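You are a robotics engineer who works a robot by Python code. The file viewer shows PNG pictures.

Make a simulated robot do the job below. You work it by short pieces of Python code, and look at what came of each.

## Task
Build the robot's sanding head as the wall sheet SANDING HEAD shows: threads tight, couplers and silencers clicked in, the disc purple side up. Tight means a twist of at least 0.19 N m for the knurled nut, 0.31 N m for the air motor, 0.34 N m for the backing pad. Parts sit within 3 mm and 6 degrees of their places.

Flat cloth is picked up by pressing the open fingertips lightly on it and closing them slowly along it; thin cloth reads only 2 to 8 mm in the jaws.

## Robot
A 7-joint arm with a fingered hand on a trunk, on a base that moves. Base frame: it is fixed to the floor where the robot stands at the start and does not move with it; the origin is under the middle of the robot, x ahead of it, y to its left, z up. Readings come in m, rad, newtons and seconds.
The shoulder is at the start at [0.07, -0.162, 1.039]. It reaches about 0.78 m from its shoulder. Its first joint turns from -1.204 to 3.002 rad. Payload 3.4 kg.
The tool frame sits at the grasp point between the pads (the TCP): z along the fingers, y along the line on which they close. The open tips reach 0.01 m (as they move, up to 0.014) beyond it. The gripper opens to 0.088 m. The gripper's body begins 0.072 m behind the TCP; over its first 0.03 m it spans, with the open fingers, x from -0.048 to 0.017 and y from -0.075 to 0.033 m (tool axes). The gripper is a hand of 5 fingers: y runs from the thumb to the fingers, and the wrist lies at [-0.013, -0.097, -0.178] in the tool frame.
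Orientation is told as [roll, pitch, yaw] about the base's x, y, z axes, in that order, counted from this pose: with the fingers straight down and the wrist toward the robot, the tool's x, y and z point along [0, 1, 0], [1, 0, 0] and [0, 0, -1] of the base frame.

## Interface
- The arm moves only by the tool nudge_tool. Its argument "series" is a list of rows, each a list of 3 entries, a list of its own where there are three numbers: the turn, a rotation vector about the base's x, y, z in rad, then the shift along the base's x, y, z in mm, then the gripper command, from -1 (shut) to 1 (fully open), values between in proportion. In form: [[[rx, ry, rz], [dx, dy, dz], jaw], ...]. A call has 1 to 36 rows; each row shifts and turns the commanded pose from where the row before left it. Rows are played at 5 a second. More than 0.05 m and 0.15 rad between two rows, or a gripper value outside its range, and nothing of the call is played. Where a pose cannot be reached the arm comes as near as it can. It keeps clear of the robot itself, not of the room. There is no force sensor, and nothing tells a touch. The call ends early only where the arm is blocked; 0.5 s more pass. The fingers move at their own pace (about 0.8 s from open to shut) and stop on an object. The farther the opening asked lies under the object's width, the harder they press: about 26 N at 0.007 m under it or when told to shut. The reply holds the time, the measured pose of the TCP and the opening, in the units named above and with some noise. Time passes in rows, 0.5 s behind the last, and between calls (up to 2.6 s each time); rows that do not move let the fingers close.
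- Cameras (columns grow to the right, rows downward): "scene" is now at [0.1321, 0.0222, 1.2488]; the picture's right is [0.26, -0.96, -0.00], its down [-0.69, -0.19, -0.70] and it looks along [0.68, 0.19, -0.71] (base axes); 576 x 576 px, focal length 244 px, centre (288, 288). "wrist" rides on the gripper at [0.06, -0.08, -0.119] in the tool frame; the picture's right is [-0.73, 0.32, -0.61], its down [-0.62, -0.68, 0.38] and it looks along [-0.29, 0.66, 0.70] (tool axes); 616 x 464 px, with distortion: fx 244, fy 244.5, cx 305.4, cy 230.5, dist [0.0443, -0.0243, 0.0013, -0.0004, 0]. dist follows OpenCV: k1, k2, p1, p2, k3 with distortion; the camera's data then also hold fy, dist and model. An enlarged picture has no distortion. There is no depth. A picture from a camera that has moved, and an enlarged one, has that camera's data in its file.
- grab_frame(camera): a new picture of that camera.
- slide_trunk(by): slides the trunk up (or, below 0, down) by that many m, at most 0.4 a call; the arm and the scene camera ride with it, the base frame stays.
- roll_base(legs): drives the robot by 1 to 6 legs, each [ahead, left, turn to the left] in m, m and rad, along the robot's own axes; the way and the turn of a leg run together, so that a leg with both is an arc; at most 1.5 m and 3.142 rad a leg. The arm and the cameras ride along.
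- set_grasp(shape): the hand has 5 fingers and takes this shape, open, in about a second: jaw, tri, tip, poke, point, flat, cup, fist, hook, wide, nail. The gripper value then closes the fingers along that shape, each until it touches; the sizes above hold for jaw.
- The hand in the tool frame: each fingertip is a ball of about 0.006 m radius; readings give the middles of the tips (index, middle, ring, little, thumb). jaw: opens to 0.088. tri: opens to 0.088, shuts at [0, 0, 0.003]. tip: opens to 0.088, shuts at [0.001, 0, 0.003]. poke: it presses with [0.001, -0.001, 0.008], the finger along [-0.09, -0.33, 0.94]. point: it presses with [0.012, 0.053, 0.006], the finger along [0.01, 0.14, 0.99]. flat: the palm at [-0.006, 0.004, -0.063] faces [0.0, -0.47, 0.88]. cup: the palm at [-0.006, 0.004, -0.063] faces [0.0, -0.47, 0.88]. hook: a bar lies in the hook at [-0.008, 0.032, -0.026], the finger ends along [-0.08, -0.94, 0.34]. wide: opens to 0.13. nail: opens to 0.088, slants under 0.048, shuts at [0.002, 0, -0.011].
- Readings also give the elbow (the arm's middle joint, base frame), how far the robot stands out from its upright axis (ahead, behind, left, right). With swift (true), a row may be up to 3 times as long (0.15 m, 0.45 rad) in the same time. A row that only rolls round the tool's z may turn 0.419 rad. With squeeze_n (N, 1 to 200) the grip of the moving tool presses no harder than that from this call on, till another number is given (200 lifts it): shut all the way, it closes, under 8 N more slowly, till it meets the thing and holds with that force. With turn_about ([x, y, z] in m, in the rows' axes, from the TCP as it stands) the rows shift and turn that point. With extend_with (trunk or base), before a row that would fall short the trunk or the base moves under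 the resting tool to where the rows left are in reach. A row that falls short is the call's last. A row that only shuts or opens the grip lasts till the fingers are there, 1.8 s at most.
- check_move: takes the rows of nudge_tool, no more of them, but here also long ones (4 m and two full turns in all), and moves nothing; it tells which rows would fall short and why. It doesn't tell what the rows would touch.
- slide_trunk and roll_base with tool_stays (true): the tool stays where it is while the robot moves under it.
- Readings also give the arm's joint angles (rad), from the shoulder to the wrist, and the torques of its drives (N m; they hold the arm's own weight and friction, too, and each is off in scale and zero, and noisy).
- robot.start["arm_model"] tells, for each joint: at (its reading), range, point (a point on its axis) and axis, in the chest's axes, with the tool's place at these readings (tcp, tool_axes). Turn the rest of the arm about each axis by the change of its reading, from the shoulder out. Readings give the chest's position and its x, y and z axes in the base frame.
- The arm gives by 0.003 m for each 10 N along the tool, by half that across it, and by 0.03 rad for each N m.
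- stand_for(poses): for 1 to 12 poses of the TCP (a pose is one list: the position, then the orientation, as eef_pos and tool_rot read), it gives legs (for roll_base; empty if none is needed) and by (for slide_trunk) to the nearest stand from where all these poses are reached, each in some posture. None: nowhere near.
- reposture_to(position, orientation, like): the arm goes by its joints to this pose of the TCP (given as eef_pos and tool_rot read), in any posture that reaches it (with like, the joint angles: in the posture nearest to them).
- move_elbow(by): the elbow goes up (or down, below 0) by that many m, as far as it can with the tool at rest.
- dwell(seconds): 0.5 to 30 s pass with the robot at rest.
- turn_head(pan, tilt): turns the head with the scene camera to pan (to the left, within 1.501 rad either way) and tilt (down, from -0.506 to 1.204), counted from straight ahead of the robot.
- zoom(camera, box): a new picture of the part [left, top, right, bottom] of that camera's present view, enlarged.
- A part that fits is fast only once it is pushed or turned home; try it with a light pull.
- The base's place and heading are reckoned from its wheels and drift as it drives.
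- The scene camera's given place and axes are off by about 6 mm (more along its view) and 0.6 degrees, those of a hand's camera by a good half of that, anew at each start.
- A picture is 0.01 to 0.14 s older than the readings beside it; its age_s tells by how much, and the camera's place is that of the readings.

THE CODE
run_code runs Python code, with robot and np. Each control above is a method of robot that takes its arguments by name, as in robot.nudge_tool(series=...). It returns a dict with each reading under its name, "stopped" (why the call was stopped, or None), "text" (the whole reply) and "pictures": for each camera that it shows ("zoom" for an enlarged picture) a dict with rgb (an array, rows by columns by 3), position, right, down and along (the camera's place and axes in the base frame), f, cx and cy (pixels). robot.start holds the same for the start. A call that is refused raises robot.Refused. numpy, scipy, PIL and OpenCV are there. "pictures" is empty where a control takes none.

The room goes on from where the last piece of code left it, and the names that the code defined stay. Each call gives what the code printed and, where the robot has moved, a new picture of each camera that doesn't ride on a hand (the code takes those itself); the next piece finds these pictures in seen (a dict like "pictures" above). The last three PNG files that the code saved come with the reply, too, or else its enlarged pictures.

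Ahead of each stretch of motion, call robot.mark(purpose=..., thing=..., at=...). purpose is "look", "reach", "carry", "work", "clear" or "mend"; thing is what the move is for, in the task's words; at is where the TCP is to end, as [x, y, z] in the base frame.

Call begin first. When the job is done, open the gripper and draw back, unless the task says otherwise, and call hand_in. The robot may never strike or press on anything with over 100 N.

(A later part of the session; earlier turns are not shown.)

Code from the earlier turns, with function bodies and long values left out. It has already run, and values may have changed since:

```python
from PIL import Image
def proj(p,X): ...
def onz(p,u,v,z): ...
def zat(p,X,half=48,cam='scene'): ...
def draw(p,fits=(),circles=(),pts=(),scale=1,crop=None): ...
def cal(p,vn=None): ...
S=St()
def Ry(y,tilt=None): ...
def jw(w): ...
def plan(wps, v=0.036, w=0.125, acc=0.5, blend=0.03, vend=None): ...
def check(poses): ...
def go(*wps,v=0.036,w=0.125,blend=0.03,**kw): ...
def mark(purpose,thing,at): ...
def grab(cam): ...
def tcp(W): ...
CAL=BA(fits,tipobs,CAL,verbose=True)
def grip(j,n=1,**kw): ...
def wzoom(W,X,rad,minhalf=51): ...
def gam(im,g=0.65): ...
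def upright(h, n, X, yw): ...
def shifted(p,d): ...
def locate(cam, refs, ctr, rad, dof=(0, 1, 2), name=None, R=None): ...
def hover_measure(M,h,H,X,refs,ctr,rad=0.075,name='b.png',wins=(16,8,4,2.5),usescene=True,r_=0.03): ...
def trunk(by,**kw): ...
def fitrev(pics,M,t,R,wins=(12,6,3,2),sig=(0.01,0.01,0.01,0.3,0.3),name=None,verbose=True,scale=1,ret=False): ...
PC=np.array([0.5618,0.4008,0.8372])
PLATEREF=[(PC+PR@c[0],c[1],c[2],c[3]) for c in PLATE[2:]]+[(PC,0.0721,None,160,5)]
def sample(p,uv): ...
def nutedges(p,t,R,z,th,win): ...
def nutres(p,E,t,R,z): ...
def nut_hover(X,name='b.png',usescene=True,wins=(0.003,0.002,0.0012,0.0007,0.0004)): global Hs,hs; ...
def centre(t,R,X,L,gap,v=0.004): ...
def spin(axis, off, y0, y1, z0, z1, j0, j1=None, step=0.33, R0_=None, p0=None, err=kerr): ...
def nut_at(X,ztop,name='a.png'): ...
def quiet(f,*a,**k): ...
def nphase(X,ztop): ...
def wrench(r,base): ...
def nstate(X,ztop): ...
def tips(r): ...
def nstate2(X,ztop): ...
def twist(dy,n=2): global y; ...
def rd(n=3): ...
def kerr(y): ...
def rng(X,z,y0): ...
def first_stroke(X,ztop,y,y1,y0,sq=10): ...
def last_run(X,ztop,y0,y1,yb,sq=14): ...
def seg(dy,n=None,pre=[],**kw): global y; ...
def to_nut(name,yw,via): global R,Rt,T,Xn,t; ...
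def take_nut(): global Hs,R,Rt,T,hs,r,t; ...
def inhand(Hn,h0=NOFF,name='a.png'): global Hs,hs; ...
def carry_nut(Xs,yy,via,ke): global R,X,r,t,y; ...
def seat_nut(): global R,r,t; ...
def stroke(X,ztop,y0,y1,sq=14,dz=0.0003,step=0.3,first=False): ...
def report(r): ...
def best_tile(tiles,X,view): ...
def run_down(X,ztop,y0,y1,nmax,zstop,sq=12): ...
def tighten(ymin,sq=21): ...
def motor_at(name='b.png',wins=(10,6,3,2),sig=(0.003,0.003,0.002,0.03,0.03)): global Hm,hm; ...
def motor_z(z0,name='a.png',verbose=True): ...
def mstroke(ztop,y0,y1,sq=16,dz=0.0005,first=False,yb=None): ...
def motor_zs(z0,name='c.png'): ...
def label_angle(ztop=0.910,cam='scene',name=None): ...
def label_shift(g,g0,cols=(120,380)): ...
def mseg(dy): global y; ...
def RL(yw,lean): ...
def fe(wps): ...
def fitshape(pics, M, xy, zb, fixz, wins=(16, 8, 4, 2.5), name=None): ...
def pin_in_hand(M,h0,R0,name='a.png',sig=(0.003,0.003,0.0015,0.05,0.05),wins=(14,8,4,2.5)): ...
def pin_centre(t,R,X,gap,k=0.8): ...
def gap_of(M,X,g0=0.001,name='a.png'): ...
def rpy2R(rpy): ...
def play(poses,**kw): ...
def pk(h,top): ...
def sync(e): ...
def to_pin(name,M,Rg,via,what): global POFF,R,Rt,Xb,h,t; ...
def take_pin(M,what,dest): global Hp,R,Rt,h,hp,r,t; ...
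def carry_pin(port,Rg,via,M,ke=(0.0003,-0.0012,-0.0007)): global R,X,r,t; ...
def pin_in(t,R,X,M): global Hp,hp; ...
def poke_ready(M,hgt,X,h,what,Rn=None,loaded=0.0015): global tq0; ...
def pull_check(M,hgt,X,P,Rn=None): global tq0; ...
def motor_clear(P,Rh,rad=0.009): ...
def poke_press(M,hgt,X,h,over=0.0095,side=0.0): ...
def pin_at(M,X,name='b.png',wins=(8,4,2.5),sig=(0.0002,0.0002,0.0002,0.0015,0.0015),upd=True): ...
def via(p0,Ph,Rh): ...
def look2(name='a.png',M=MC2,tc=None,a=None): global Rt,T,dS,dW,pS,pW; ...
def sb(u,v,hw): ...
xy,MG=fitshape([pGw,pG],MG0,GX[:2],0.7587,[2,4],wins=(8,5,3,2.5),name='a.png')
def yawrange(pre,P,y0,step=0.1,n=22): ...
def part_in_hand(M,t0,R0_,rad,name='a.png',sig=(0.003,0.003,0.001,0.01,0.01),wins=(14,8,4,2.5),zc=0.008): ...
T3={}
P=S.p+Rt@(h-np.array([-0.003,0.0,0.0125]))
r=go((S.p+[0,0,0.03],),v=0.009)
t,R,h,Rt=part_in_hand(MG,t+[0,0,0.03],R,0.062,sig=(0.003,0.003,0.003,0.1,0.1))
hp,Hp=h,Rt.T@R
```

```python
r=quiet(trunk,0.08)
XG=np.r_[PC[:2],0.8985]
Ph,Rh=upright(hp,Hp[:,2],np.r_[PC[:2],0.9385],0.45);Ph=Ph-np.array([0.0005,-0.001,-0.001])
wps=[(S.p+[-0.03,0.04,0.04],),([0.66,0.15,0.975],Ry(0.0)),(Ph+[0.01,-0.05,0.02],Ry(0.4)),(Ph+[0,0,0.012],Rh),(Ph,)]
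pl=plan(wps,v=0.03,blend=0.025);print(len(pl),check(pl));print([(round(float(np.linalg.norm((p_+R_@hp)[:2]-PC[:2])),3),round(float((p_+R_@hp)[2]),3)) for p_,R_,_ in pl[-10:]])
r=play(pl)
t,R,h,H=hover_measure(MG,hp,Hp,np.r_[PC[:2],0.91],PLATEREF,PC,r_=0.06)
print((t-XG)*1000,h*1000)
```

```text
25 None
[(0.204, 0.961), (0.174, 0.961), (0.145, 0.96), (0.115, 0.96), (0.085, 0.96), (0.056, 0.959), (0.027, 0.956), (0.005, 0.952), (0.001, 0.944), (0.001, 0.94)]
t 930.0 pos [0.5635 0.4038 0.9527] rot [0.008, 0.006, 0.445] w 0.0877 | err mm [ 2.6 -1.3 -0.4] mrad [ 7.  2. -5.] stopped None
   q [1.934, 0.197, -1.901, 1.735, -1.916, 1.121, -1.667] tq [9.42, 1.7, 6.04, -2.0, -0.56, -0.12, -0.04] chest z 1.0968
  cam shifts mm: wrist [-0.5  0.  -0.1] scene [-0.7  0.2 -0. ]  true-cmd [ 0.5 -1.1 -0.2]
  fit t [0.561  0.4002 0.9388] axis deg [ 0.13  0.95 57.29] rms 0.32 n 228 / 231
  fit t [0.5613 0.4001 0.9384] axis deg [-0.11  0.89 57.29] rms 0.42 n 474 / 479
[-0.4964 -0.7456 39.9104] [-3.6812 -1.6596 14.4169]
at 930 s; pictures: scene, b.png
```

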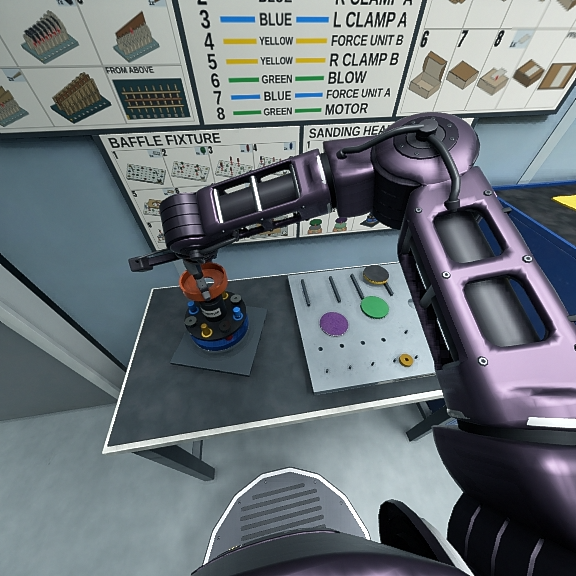

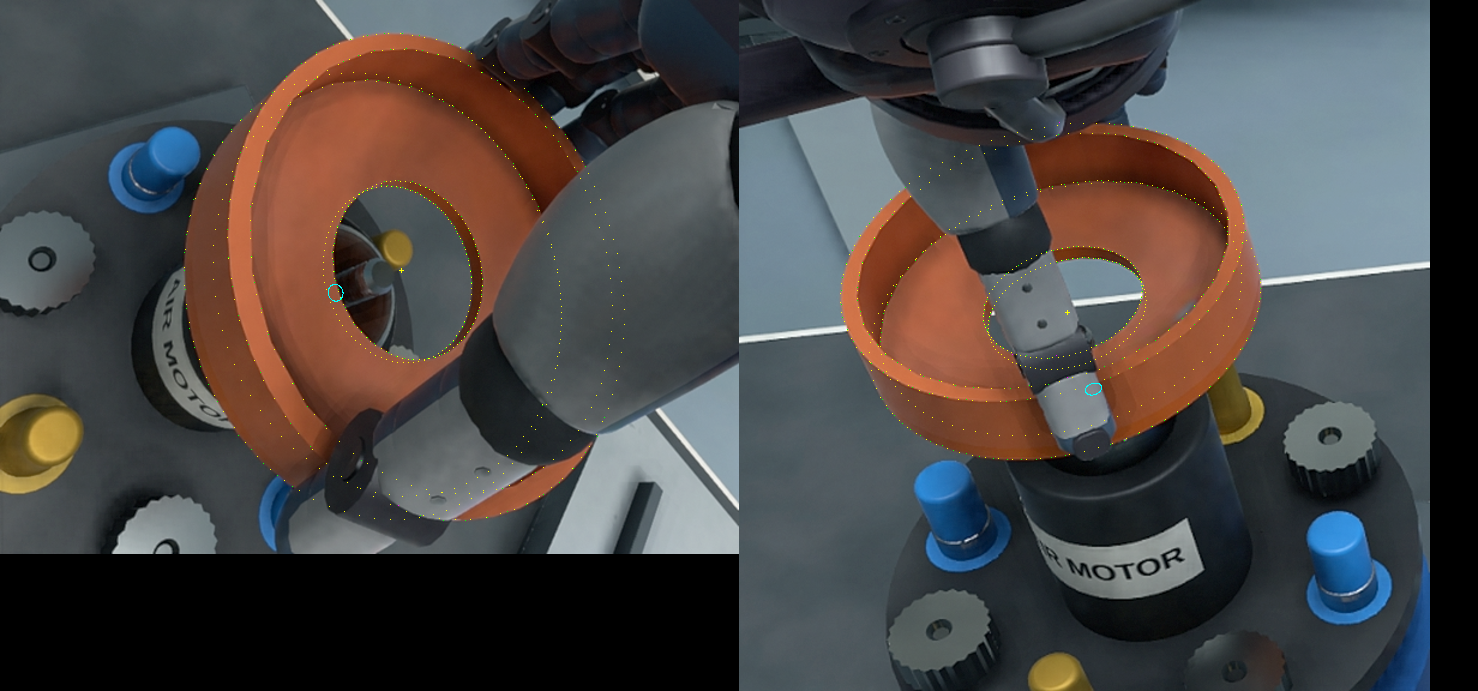

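```python
XC=np.r_[PC[:2],0.9100]
r=centre(t,R,XC,0.0,0.001,v=0.008)
t,R,h,H=hover_measure(MG,h,H,XC,PLATEREF,PC,r_=0.06,wins=(8,4,2.5))
print((t-XC)*1000,h*1000)
W,dW=locate('wrist',PLATEREF,PC,0.075);p=shifted(wzoom(W,XC+[0,0,0.006]-dW,0.026),dW)
gam(draw(p,circles=[(XC,0.016,[0,0,1]),(np.r_[PC[:2],0.9306],0.003,[0,0,1]),(t,0.0186,R[:,2])],scale=1.4),0.7).save('a.png')
```

```text
t 931.5 pos [0.5618 0.4046 0.9249] rot [0.016, 0.006, 0.445] w 0.0874 | err mm [ 0.4 -1.1 -0.8] mrad [-1.  3. -5.] stopped None
   q [1.881, 0.195, -1.93, 1.745, -1.99, 1.096, -1.616] tq [9.55, 0.56, 5.82, -1.65, -0.63, -0.09, 0.07] chest z 1.0968
  cam shifts mm: wrist [-0.3  0.1  0.9] scene [-0.7  0.1 -0. ]  true-cmd [ 0.5 -2.1  0.3]
  fit t [0.5618 0.3996 0.912 ] axis deg [-0.03  0.95 57.29] rms 0.39 n 229 / 234
  fit t [0.5618 0.3996 0.9118] axis deg [-0.26  0.84 57.29] rms 0.55 n 464 / 473
[-0.027  -1.2198  1.806 ] [-3.7821 -1.7333 14.1631]
at 932 s; pictures: scene, b.png, a.png
```

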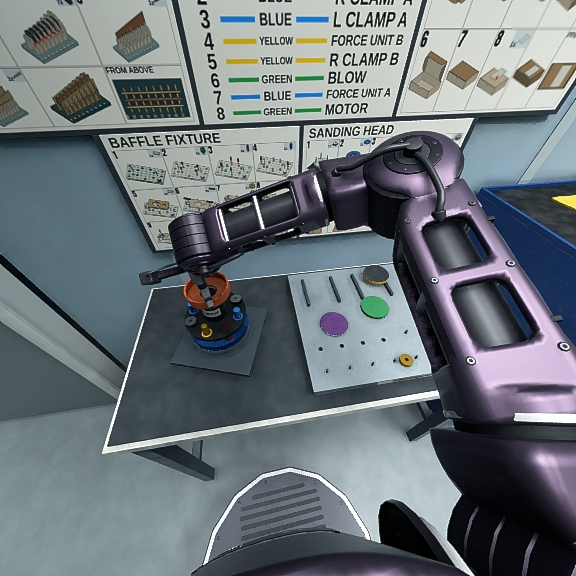

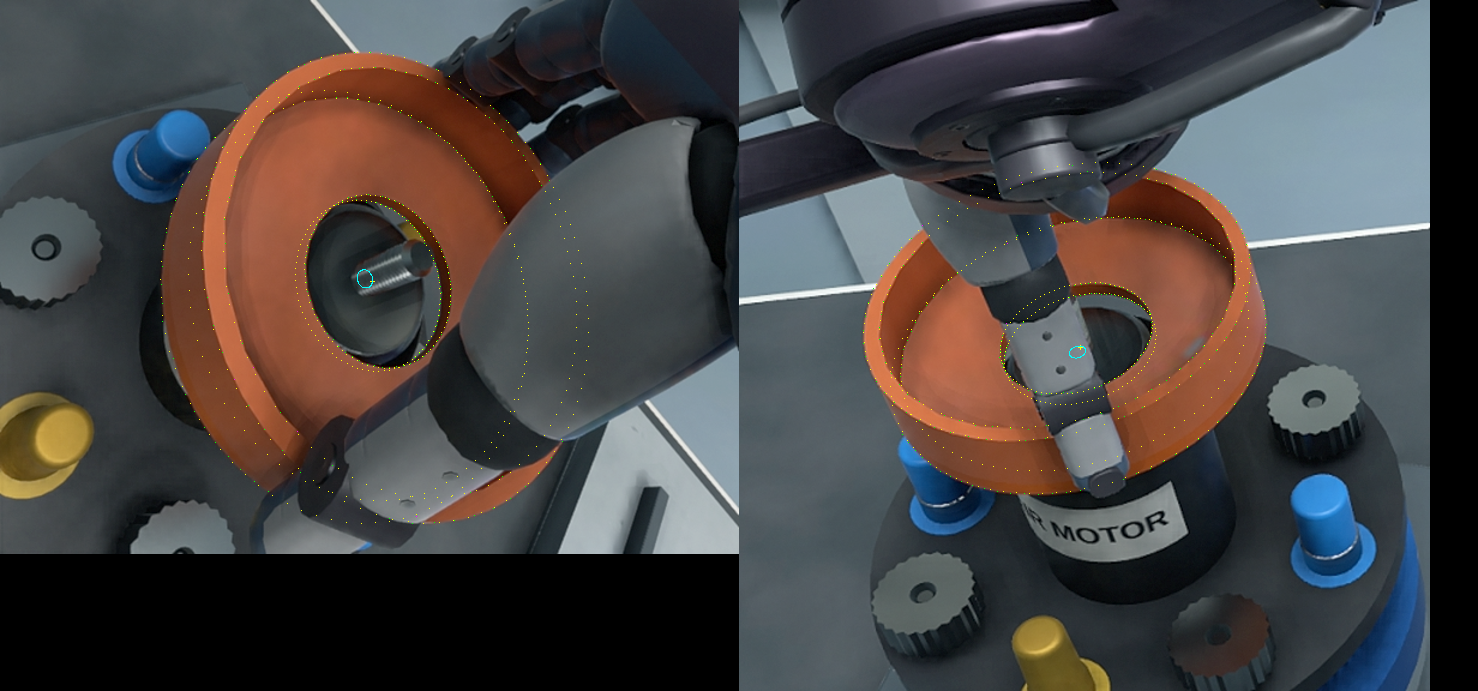

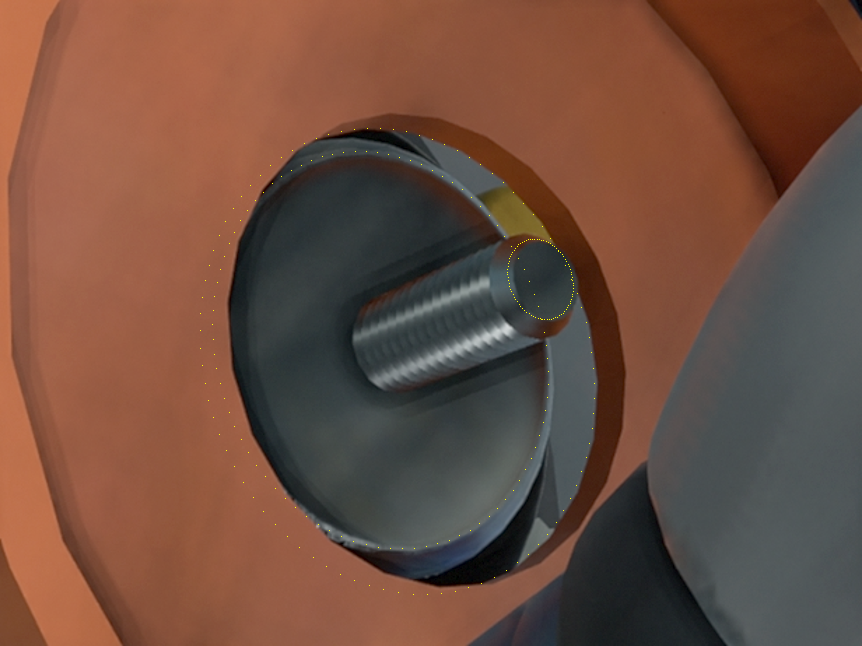

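```python
p0=S.p.copy()
r=go((p0+[0,0.0014,-0.001],),(p0+[0,0.0013,-0.0138],),v=0.004,blend=0.0005)
t,R,h2,H2=hover_measure(MG,h,H,XG,PLATEREF,PC,r_=0.06,wins=(12,8,4,2.5))
print((t-XG)*1000,h2*1000)
```

```text
t 933.0 pos [0.5621 0.4046 0.913 ] rot [0.02, 0.002, 0.445] w 0.0879 | err mm [ 0.7 -2.4  1.1] mrad [ 4.  1. -5.] stopped None
   q [1.855, 0.185, -1.944, 1.74, -2.026, 1.087, -1.593] tq [8.99, 1.01, 5.04, -0.51, -0.41, 0.02, -0.02] chest z 1.0969
  cam shifts mm: wrist [0.5 0.6 0.2] scene [-0.7  0.1 -0. ]  true-cmd [ 0.3 -1.4  0.4]
  fit t [0.5613 0.4013 0.8982] axis deg [ 0.15  0.71 57.29] rms 0.46 n 188 / 194
  fit t [0.5613 0.4013 0.8982] axis deg [ 0.08  0.89 57.29] rms 0.5 n 412 / 423
[-0.505   0.4604 -0.3036] [-3.9407 -2.1575 14.0261]
at 933 s; pictures: scene, b.png
```

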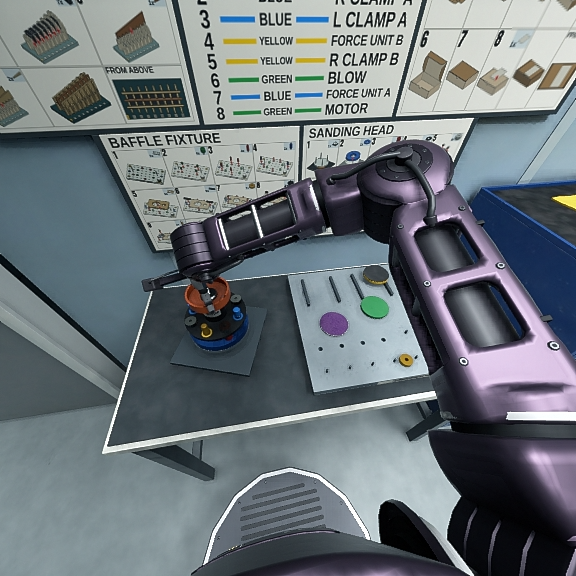

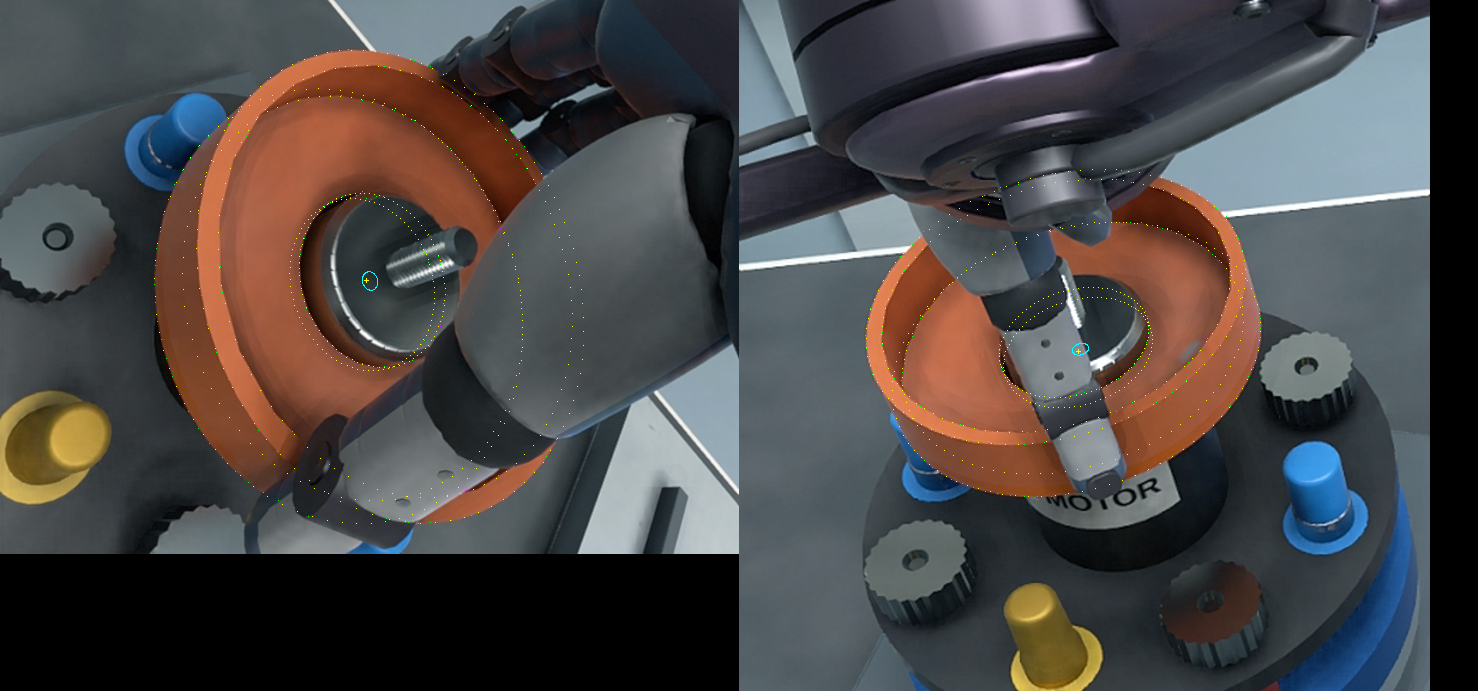

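```python
mark('clear','guard',[S.p[0],S.p[1],0.955]);play([(S.p,S.R,0.72)]*2,nocheck=True,quiet=True)
WX=np.r_[CAL['washer'][:2],0.7587];WY=0.18
Gw=WX+[0,0,0.0098]
r=go((S.p+[0,0,0.02],),v=0.012,quiet=True) if False else None
wps=[(S.p+[0,0,0.048],),([0.55,0.30,0.965],Ry(0.4)),(Gw+[0.005,0.06,0.085],Ry(WY)),(Gw+[0,0,0.04],Ry(WY))]
pl=plan(wps,v=0.04,blend=0.02);print(len(pl),check(pl));print(np.round([p_ for p_,_,_ in pl[:6]],3))
r=play(pl[:3],quiet=True) if False else None
mark('reach','washer',Gw)
r=play(pl)
r=robot.set_grasp(shape='tri');S.j=1;S.last=r
MW0=[('c',0.010,0.0149,None,'all'),('c',0.010,0.0047,None,'all'),('c',0.0,0.0149,None,'near')]
W=grab('wrist');pW=wzoom(W,WX+[0,0,0.005],0.025)
xy,MW=fitshape([pW,T3['washer']],MW0,WX[:2],0.7587,[2],wins=(24,16,8,4,2.5),name='a.png')
```

```text
17 None
[[0.561 0.407 0.921]
 [0.561 0.406 0.948]
 [0.558 0.379 0.961]
 [0.554 0.341 0.963]
 [0.55  0.303 0.963]
 [0.545 0.267 0.952]]
t 939.0 pos [ 0.5003 -0.0575  0.807 ] rot [0.005, -0.001, 0.176] w 0.1118 | err mm [ 2.9 -2.6 -1.5] mrad [ 5. -0. -4.] stopped None
   q [1.723, 1.784, -2.187, 2.306, -2.457, 0.785, -2.197] tq [1.76, -2.95, 5.7, 2.02, -0.29, -0.36, -0.06] chest z 1.0979
rms 0.32 [array([ 0.4973, -0.0549]), array([ 0.4999, -0.057 ])]
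[['c', 0.00999, 0.01503, None, 'all'], ['c', 0.01003, 0.00458, None, 'all'], ['c', 0.0, 0.01506, None, 'near']]
at 940 s; pictures: scene, a.png
```

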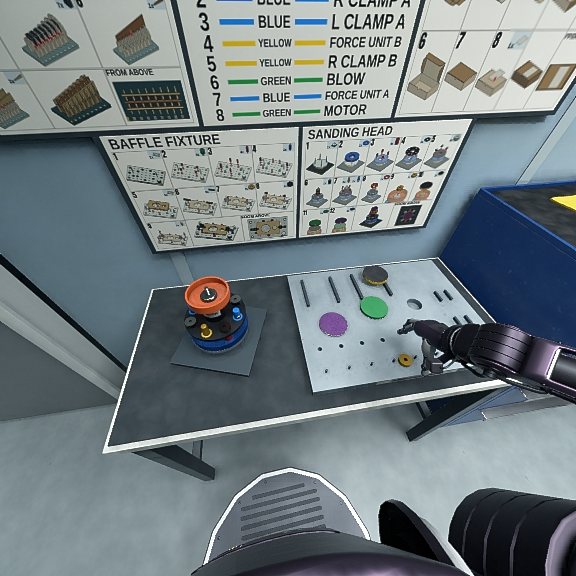

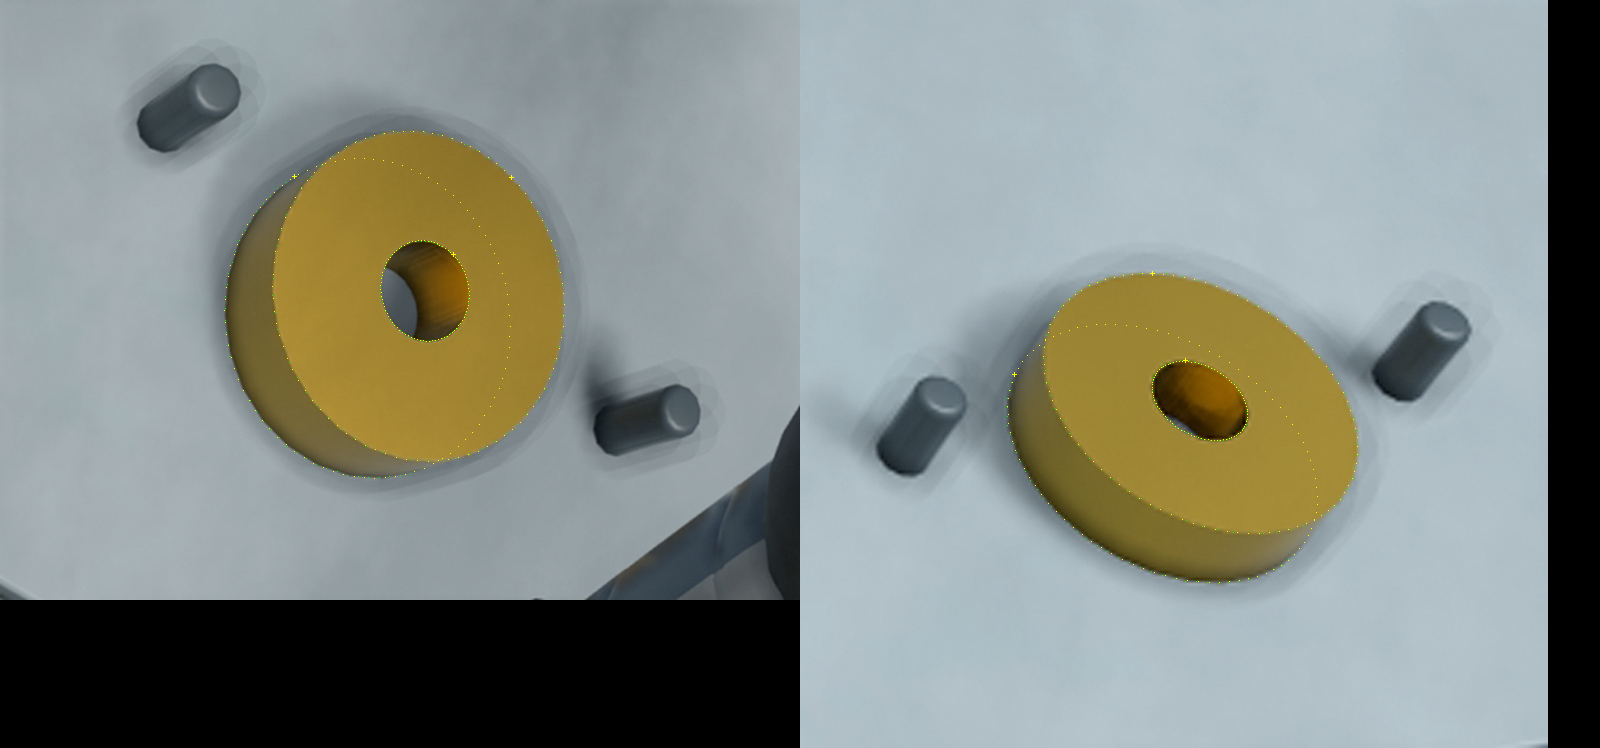

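```python
t,R,h,Rt=part_in_hand(MW,WX,np.eye(3),0.025,zc=0.005)
WOFF=np.array([-0.0005,-0.001,0.0100])
P=S.p+Rt@(h-WOFF)
r=go((P+[0,0,0.012],None,jw(0.046)),(P+[0,0,0.0008],None,jw(0.042)),v=0.011,blend=0.003)
t,R,h,Rt=part_in_hand(MW,t,np.eye(3),0.032,zc=0.005,name='b.png')
```

```text
fit t [ 0.4975 -0.055   0.7584] axis deg [-0.05 -0.04 57.3 ] rms 0.22 n 168 / 168
in hand [ 1.6 -0.8 49.7] tips [[7.3, 49.0, 1.8], [-6.7, 51.0, 3.0], [-21.2, -5.3, -42.2], [1.2, -50.3, 0.4]] 0.0827
t 941.8 pos [ 0.4985 -0.0528  0.7682] rot [0.005, 0.001, 0.176] w 0.0393 | err mm [ 1.3 -0.2 -1.5] mrad [ 5.  2. -4.] stopped None
   q [1.691, 1.693, -2.33, 2.239, -2.683, 0.691, -1.983] tq [2.43, -1.69, 5.21, 2.36, -0.32, -0.13, -0.07] chest z 1.0979
  fit t [ 0.498  -0.0548  0.7582] axis deg [-0.01 -0.08 57.3 ] rms 0.24 n 158 / 160
in hand [-0.9 -1.1 10.6] tips [[6.6, 24.2, 3.5], [-7.3, 26.1, 3.0], [-20.7, -6.3, -46.7], [0.4, -24.0, 2.5]] 0.0393
at 942 s; pictures: scene, a.png, b.png
```

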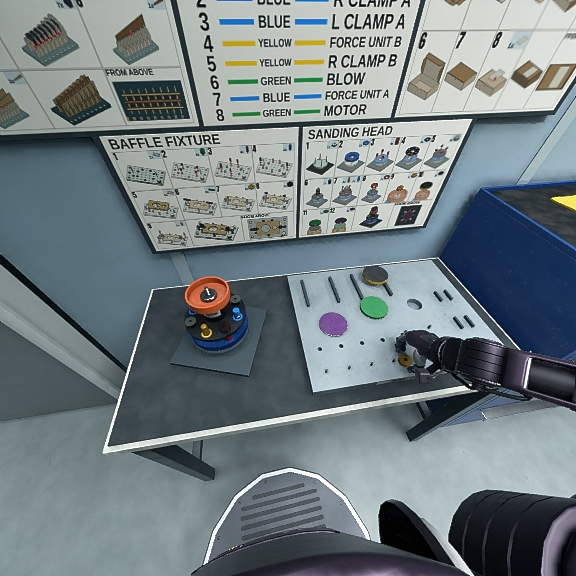

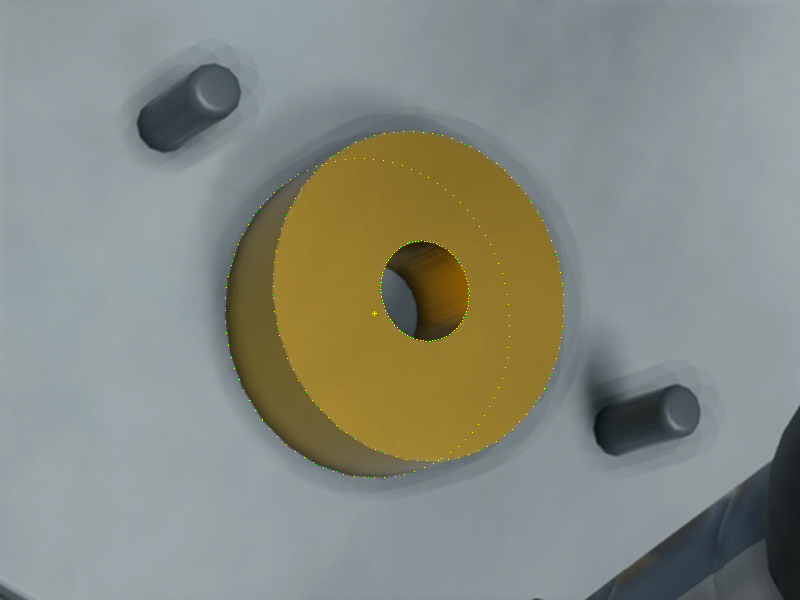

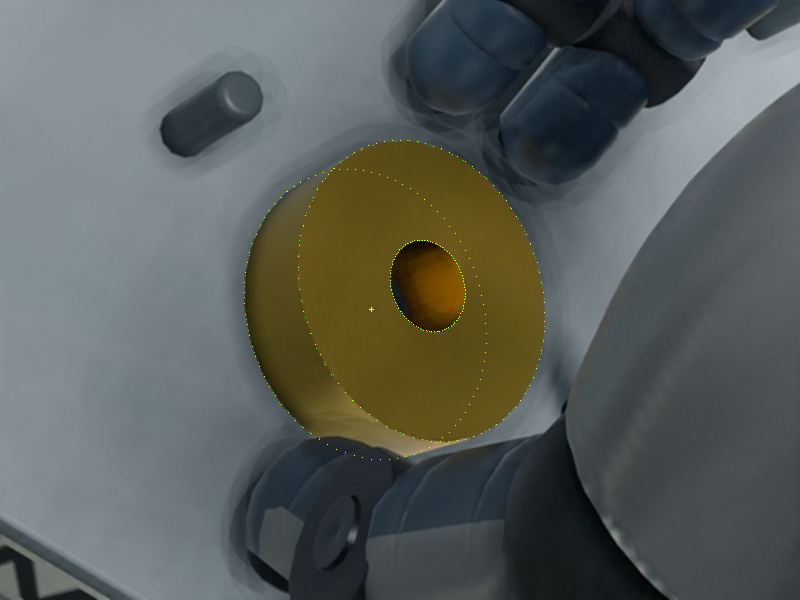

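```python
p1=S.p+[0,0,-0.0012]
r=play([(p1,S.R,S.j),(p1,S.R,-1)],squeeze_n=8)
t,R,h,Rt=part_in_hand(MW,t,np.eye(3),0.032,zc=0.005,name='a.png',sig=(0.003,0.003,0.002,0.05,0.05))
mark('carry','washer',np.r_[PC[:2],0.92])
r=go((S.p+[0,0,0.02],),v=0.006)
t,R,h,Rt=part_in_hand(MW,t+[0,0,0.019],R,0.032,zc=0.005,name='b.png',sig=(0.003,0.003,0.003,0.1,0.1));hp,Hp=h,Rt.T@R
```

```text
t 943.0 pos [ 0.4994 -0.0535  0.7687] rot [0.005, 0.001, 0.176] w 0.0255 | err mm [ 2.2 -0.9  0.2] mrad [ 5.  2. -4.] stopped None
   q [1.644, 1.682, -2.297, 2.234, -2.702, 0.684, -1.957] tq [2.3, -0.63, 4.82, 1.99, -0.25, -0.04, -0.1] chest z 1.1005
  fit t [ 0.4998 -0.0535  0.7593] axis deg [-0.06 -0.11 57.3 ] rms 0.26 n 142 / 145
in hand [-1.2  0.2  9.8] tips [[7.9, 17.0, 3.2], [-8.3, 17.1, 3.1], [-20.0, -6.8, -46.2], [-0.2, -21.6, 3.2]] 0.0255
t 944.5 pos [ 0.4975 -0.053   0.789 ] rot [0.005, 0.001, 0.176] w 0.021 | err mm [ 0.3 -0.4  0.5] mrad [ 5.  2. -4.] stopped None
   q [1.642, 1.728, -2.215, 2.276, -2.594, 0.728, -2.061] tq [2.28, -0.82, 5.64, 2.37, -0.34, -0.26, -0.01] chest z 1.1004
  fit t [ 0.4981 -0.0543  0.7772] axis deg [ 0.34  3.25 57.2 ] rms 0.37 n 129 / 132
in hand [-0.3 -0.4 10.2] tips [[8.0, 17.3, 4.0], [-8.3, 16.0, 3.2], [-21.1, -5.6, -54.6], [0.6, -18.4, 3.0]] 0.021
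at 945 s; pictures: scene, a.png, b.png
```

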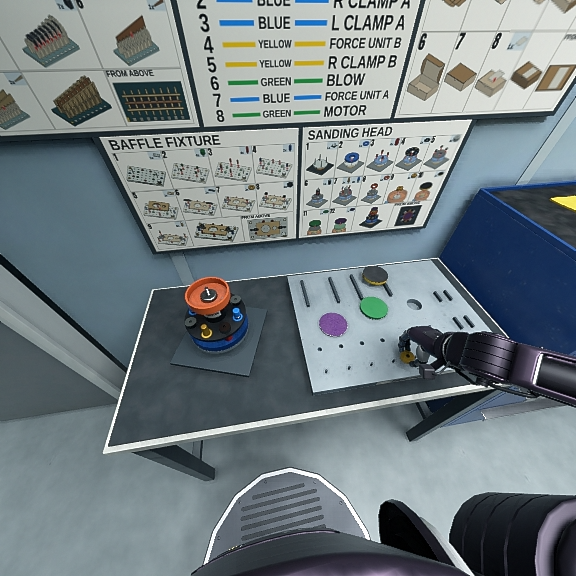

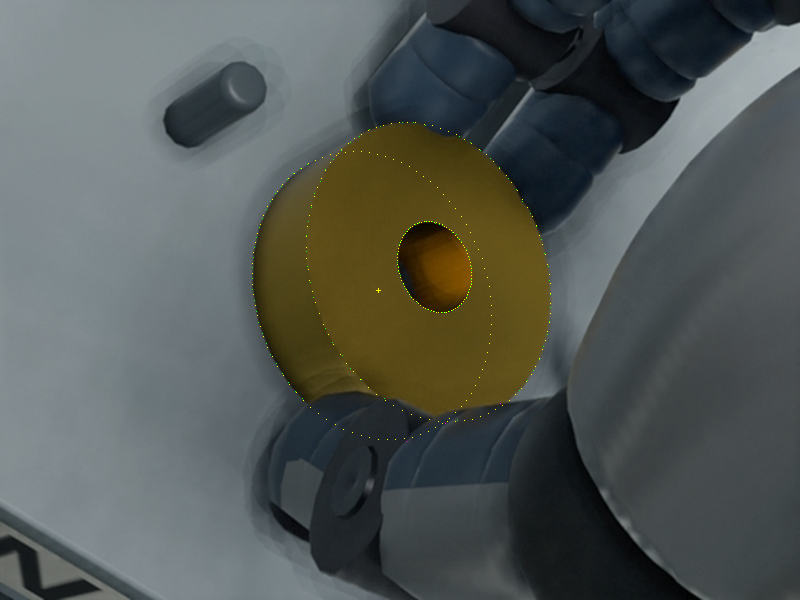

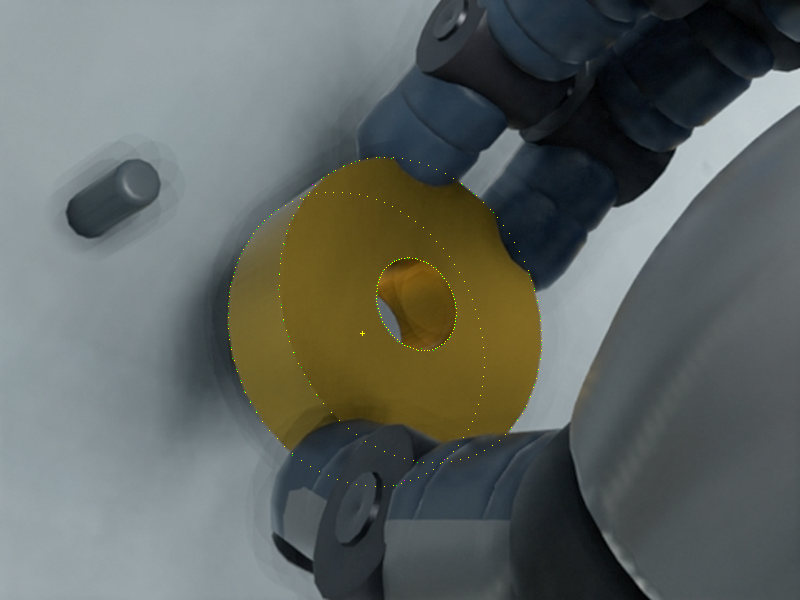

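```python
t,R,h,Rt=part_in_hand(MW,t,R,0.032,zc=0.005,name='b.png',sig=(0.003,0.003,0.003,0.1,0.1));hp,Hp=h,Rt.T@R
XS=np.r_[PC[:2],0.9306]
Ph,Rh=upright(hp,Hp[:,2],XS+[0,0,0.007],0.75);Ph=Ph-np.array([0.0005,-0.0012,-0.0005])
wps=[(S.p+[0.005,0.05,0.05],),([0.55,0.29,0.96],Ry(0.6)),(Ph+[0,-0.025,0.014],Rh),(Ph+[0,0,0.008],),(Ph,)]
pl=plan(wps,v=0.026,blend=0.02);print(len(pl),check(pl));print([(round(float(np.linalg.norm((p_+R_@hp)[:2]-PC[:2])),3),round(float((p_+R_@hp)[2]),3)) for p_,R_,_ in pl[-12:]])
```

```text
fit t [ 0.4982 -0.0542  0.7772] axis deg [ 0.34  3.29 57.2 ] rms 0.31 n 126 / 131
in hand [-0.3 -0.4 10.2] tips [[8.0, 17.3, 4.0], [-8.3, 16.0, 3.2], [-21.1, -5.6, -54.6], [0.6, -18.4, 3.0]] 0.021
23 None
[(0.217, 0.907), (0.194, 0.916), (0.17, 0.926), (0.147, 0.936), (0.123, 0.945), (0.099, 0.95), (0.074, 0.951), (0.048, 0.951), (0.023, 0.952), (0.005, 0.948), (0.001, 0.942), (0.001, 0.938)]
at 945 s; pictures: scene, b.png
```

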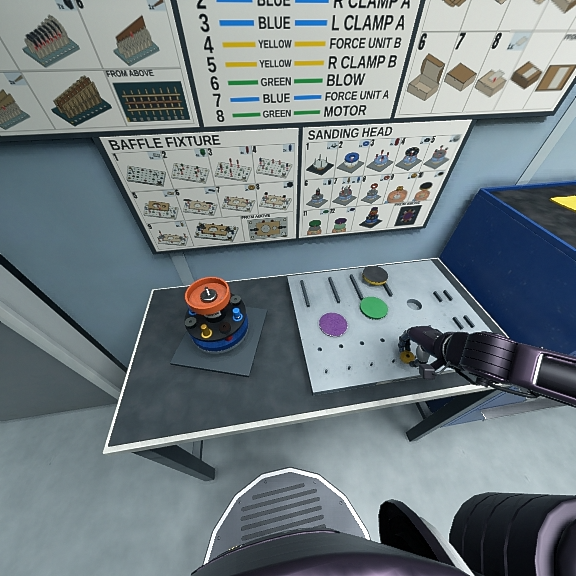

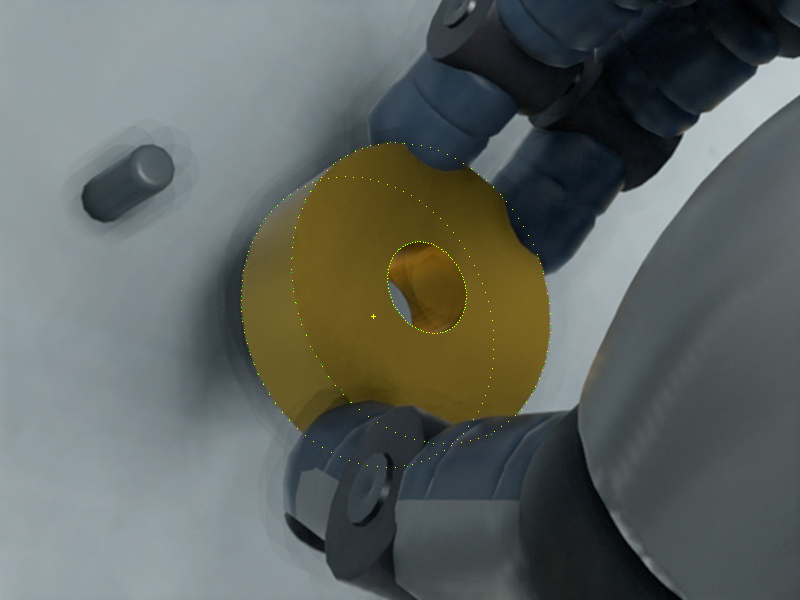

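```python
r=go((S.p+[0.004,0.04,0.025],),([0.52,0.12,0.86],Ry(0.35)),v=0.024,blend=0.02)
T,Rt=tcp(grab('wrist'))
t,R,h,Rt=part_in_hand(MW,T+Rt@hp,Rt@Hp,0.032,zc=0.005,name='b.png',sig=(0.003,0.003,0.003,0.1,0.1));hp,Hp=h,Rt.T@R
```

```text
t 948.0 pos [0.5213 0.1176 0.8586] rot [0.002, 0.0, 0.349] w 0.0 | err mm [ 1.3 -2.4 -1.4] mrad [ 2.  1. -1.] stopped None
   q [1.693, 1.185, -2.009, 2.431, -2.445, 1.124, -1.763] tq [5.67, -1.0, 5.16, 1.32, -0.51, -0.08, 0.01] chest z 1.1008
  fit t [0.5211 0.1188 0.8489] axis deg [-15.94   1.56  55.01] rms 0.69 n 47 / 61
in hand [0.7 1.2 9.5] tips [[7.8, 2.1, 2.5], [-7.6, 1.1, 2.9], [-20.6, -5.5, -54.9], [0.6, -1.7, 2.3]] 0.0
at 948 s; pictures: scene, b.png
```

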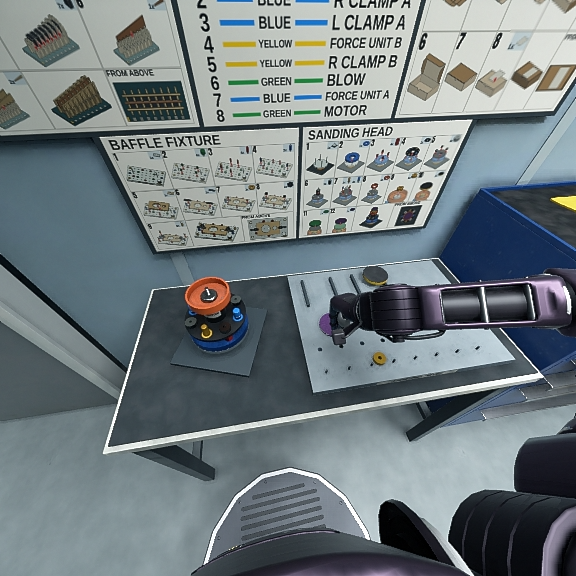

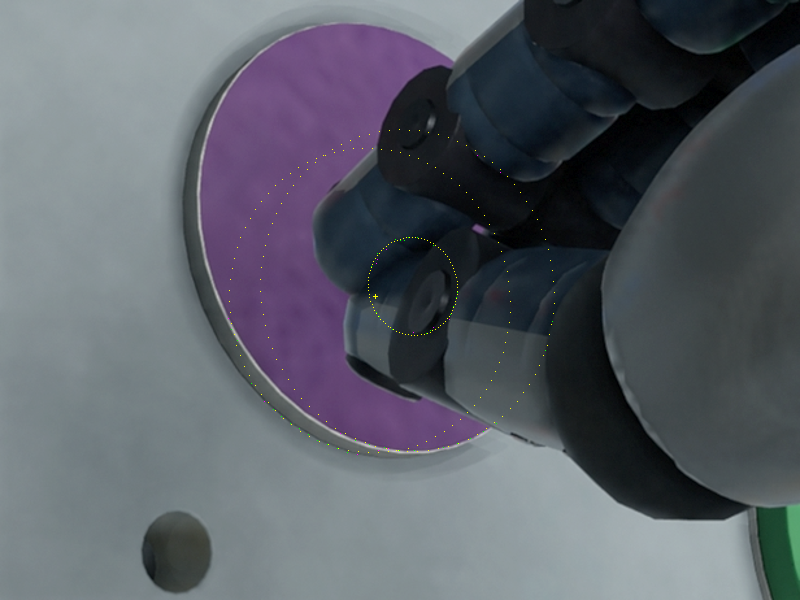

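```python
SF=grab('scene');c=cal(SF);Xw=onz(c,380,357,0.7687);print(Xw)
pS=cal(zat(SF,Xw,20));W=grab('wrist');print(proj(W,Xw))
t,R=fitrev([pS],MW,np.r_[Xw[:2],0.7587],np.eye(3),wins=(30,16,8,4,2.5),sig=(0.005,0.005,0.0003,0.1,0.1),name='a.png',scale=1.4)
Image.fromarray(W['rgb']).save('b.png')
```

```text
[0.5023 0.0045 0.7687]
[[302.0261 427.5167]]
  fit t [0.5018 0.0039 0.7559] axis deg [-0.03 -0.12 57.3 ] rms 0.22 n 168 / 168
at 948 s; pictures: a.png, b.png
```

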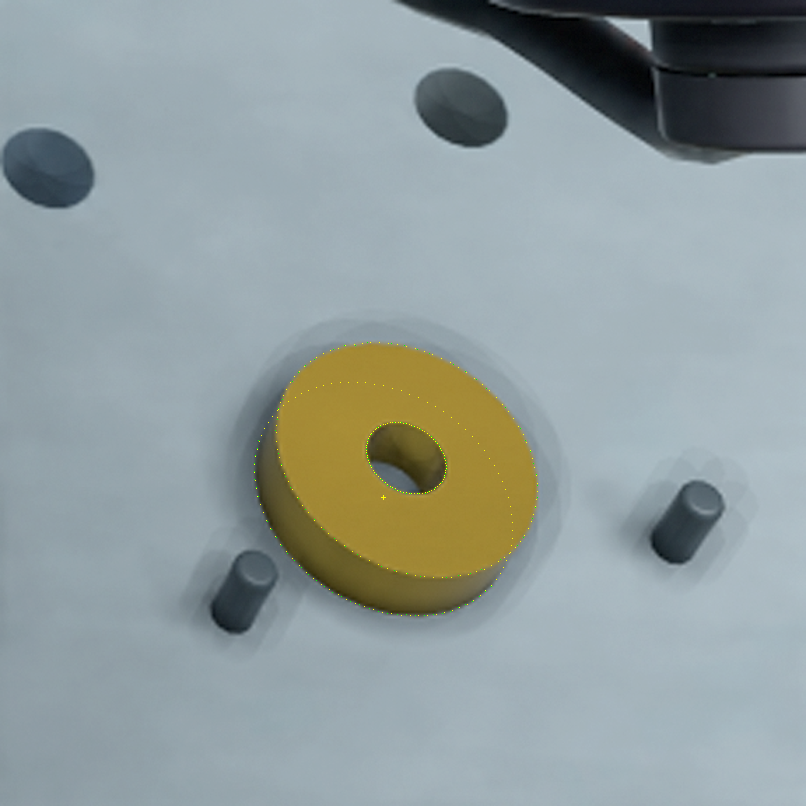

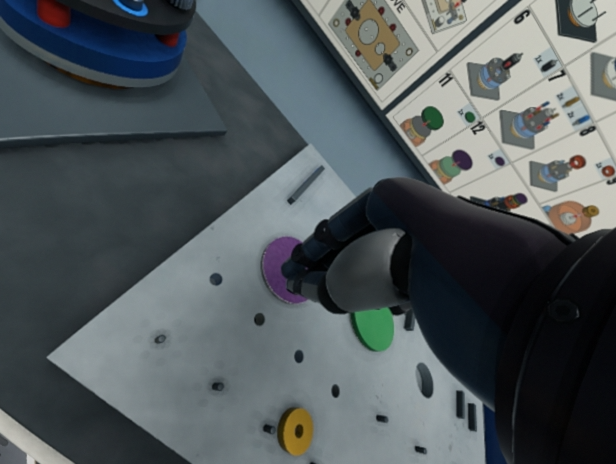

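```python
def drawtips(name='a.png',rad=0.025,off=(0,0,0),idx=(0,1,4),extra=()):
    W=grab('wrist');T,Rt=tcp(W);p=wzoom(W,T+Rt@np.array(off),rad);cs=list(extra)
    for i in idx:
        c=T+Rt@np.array(S.last['fingertips'][i]);v=c-p['position'];cs.append((c,0.006,v/np.linalg.norm(v)))
    gam(draw(p,circles=cs,scale=1.5),0.55).save(name)
drawtips()
W=grab('wrist');pW=wzoom(W,[0.5,0.005,0.765],0.04)
t,R=fitrev([pW],MW,np.r_[0.5,0.005,0.7587],np.eye(3),wins=(20,10,4,2.5),sig=(0.005,0.005,0.0003,0.1,0.1),name='b.png',scale=1.4)
print(onz(pS,255/1.4,570/1.4,0.770)-[0.5018,0.0039,0.77]-0,onz(pS,702/1.4,498/1.4,0.770)-[0.5018,0.0039,0.77],onz(pS,407/1.4,458/1.4,0.7687))
```

```text
fit t [0.5003 0.0045 0.757 ] axis deg [ 0.11 -0.05 57.3 ] rms 0.18 n 168 / 168
[-0.017   0.0221  0.    ] [-0.0058 -0.032   0.    ] [0.5004 0.0049 0.7687]
at 948 s; pictures: a.png, b.png
```

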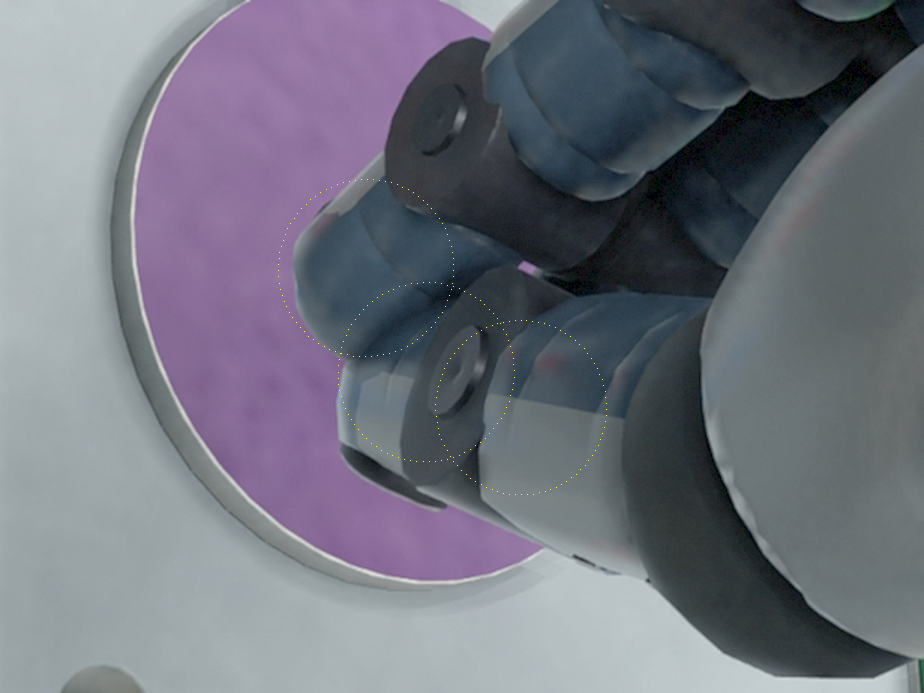

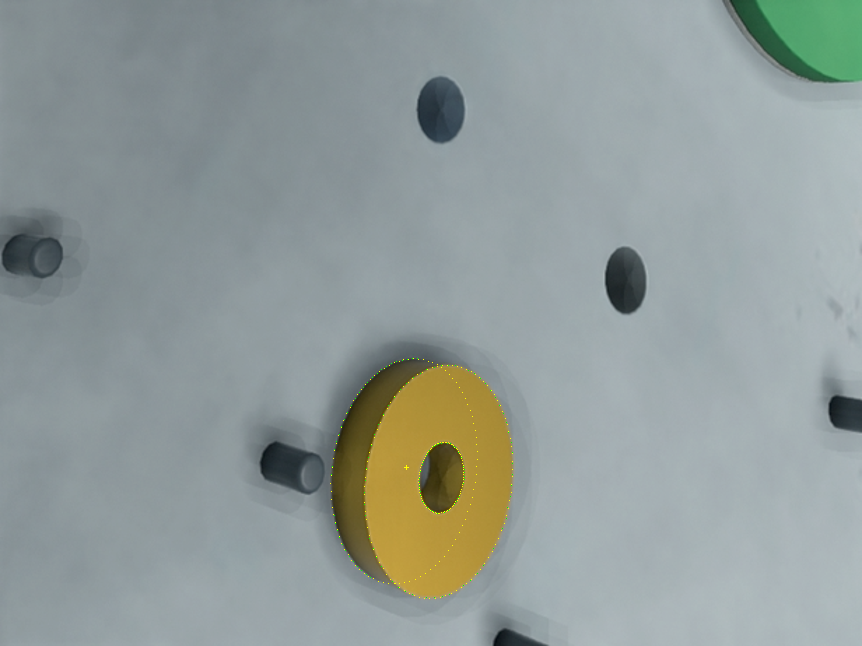

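```python
WX=np.array([0.4998,0.0047,0.7587]);WY=0.3
mark('mend','washer',WX+[0,0,0.004])
r=robot.set_grasp(shape='nail');S.j=1;S.last=r;print(r['width'],np.round(np.array(r['fingertips'])*1000,1).tolist())
r=go((WX+[0.003,0.02,0.055],Ry(WY),jw(0.044)),(WX+[0,0,0.028],None,jw(0.042)),v=0.03,blend=0.015);print(r['width'],np.round(np.array(r['fingertips'])*1000,1).tolist())
t,R,h,Rt=part_in_hand(MW,WX,np.eye(3),0.025,zc=0.005,name='b.png')
drawtips('a.png',0.04,idx=(0,4))
SF=grab('scene');Image.fromarray(zat(SF,S.p,22)['rgb']).save('c.png')
```

```text
0.0828 [[0.8, 46.2, 2.4], [-7.0, -4.2, -37.8], [-20.4, -6.8, -47.6], [-29.9, -6.6, -53.1], [-0.5, -49.4, 1.7]]
t 951.1 pos [0.5007 0.0037 0.7846] rot [0.006, 0.002, 0.3] w 0.0408 | err mm [ 0.9 -1.  -2.1] mrad [ 5.  4. -0.] stopped None
   q [1.51, 1.557, -2.124, 2.327, -2.684, 0.775, -1.937] tq [3.34, 0.28, 5.0, 2.93, -0.37, -0.08, 0.06] chest z 1.1008
0.0408 [[1.4, 25.7, -10.5], [-6.2, -2.8, -39.6], [-20.7, -5.7, -47.7], [-29.9, -7.1, -51.5], [0.8, -26.2, -12.7]]
  fit t [0.5005 0.0045 0.7577] axis deg [-0.03 -0.06 57.3 ] rms 0.27 n 155 / 155
in hand [ 1.7  0.9 27.2] tips [[1.4, 25.7, -10.5], [-6.2, -2.8, -39.6], [-20.7, -5.7, -47.7], [0.8, -26.2, -12.7]] 0.0408
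at 951 s; pictures: scene, b.png, a.png, c.png
```

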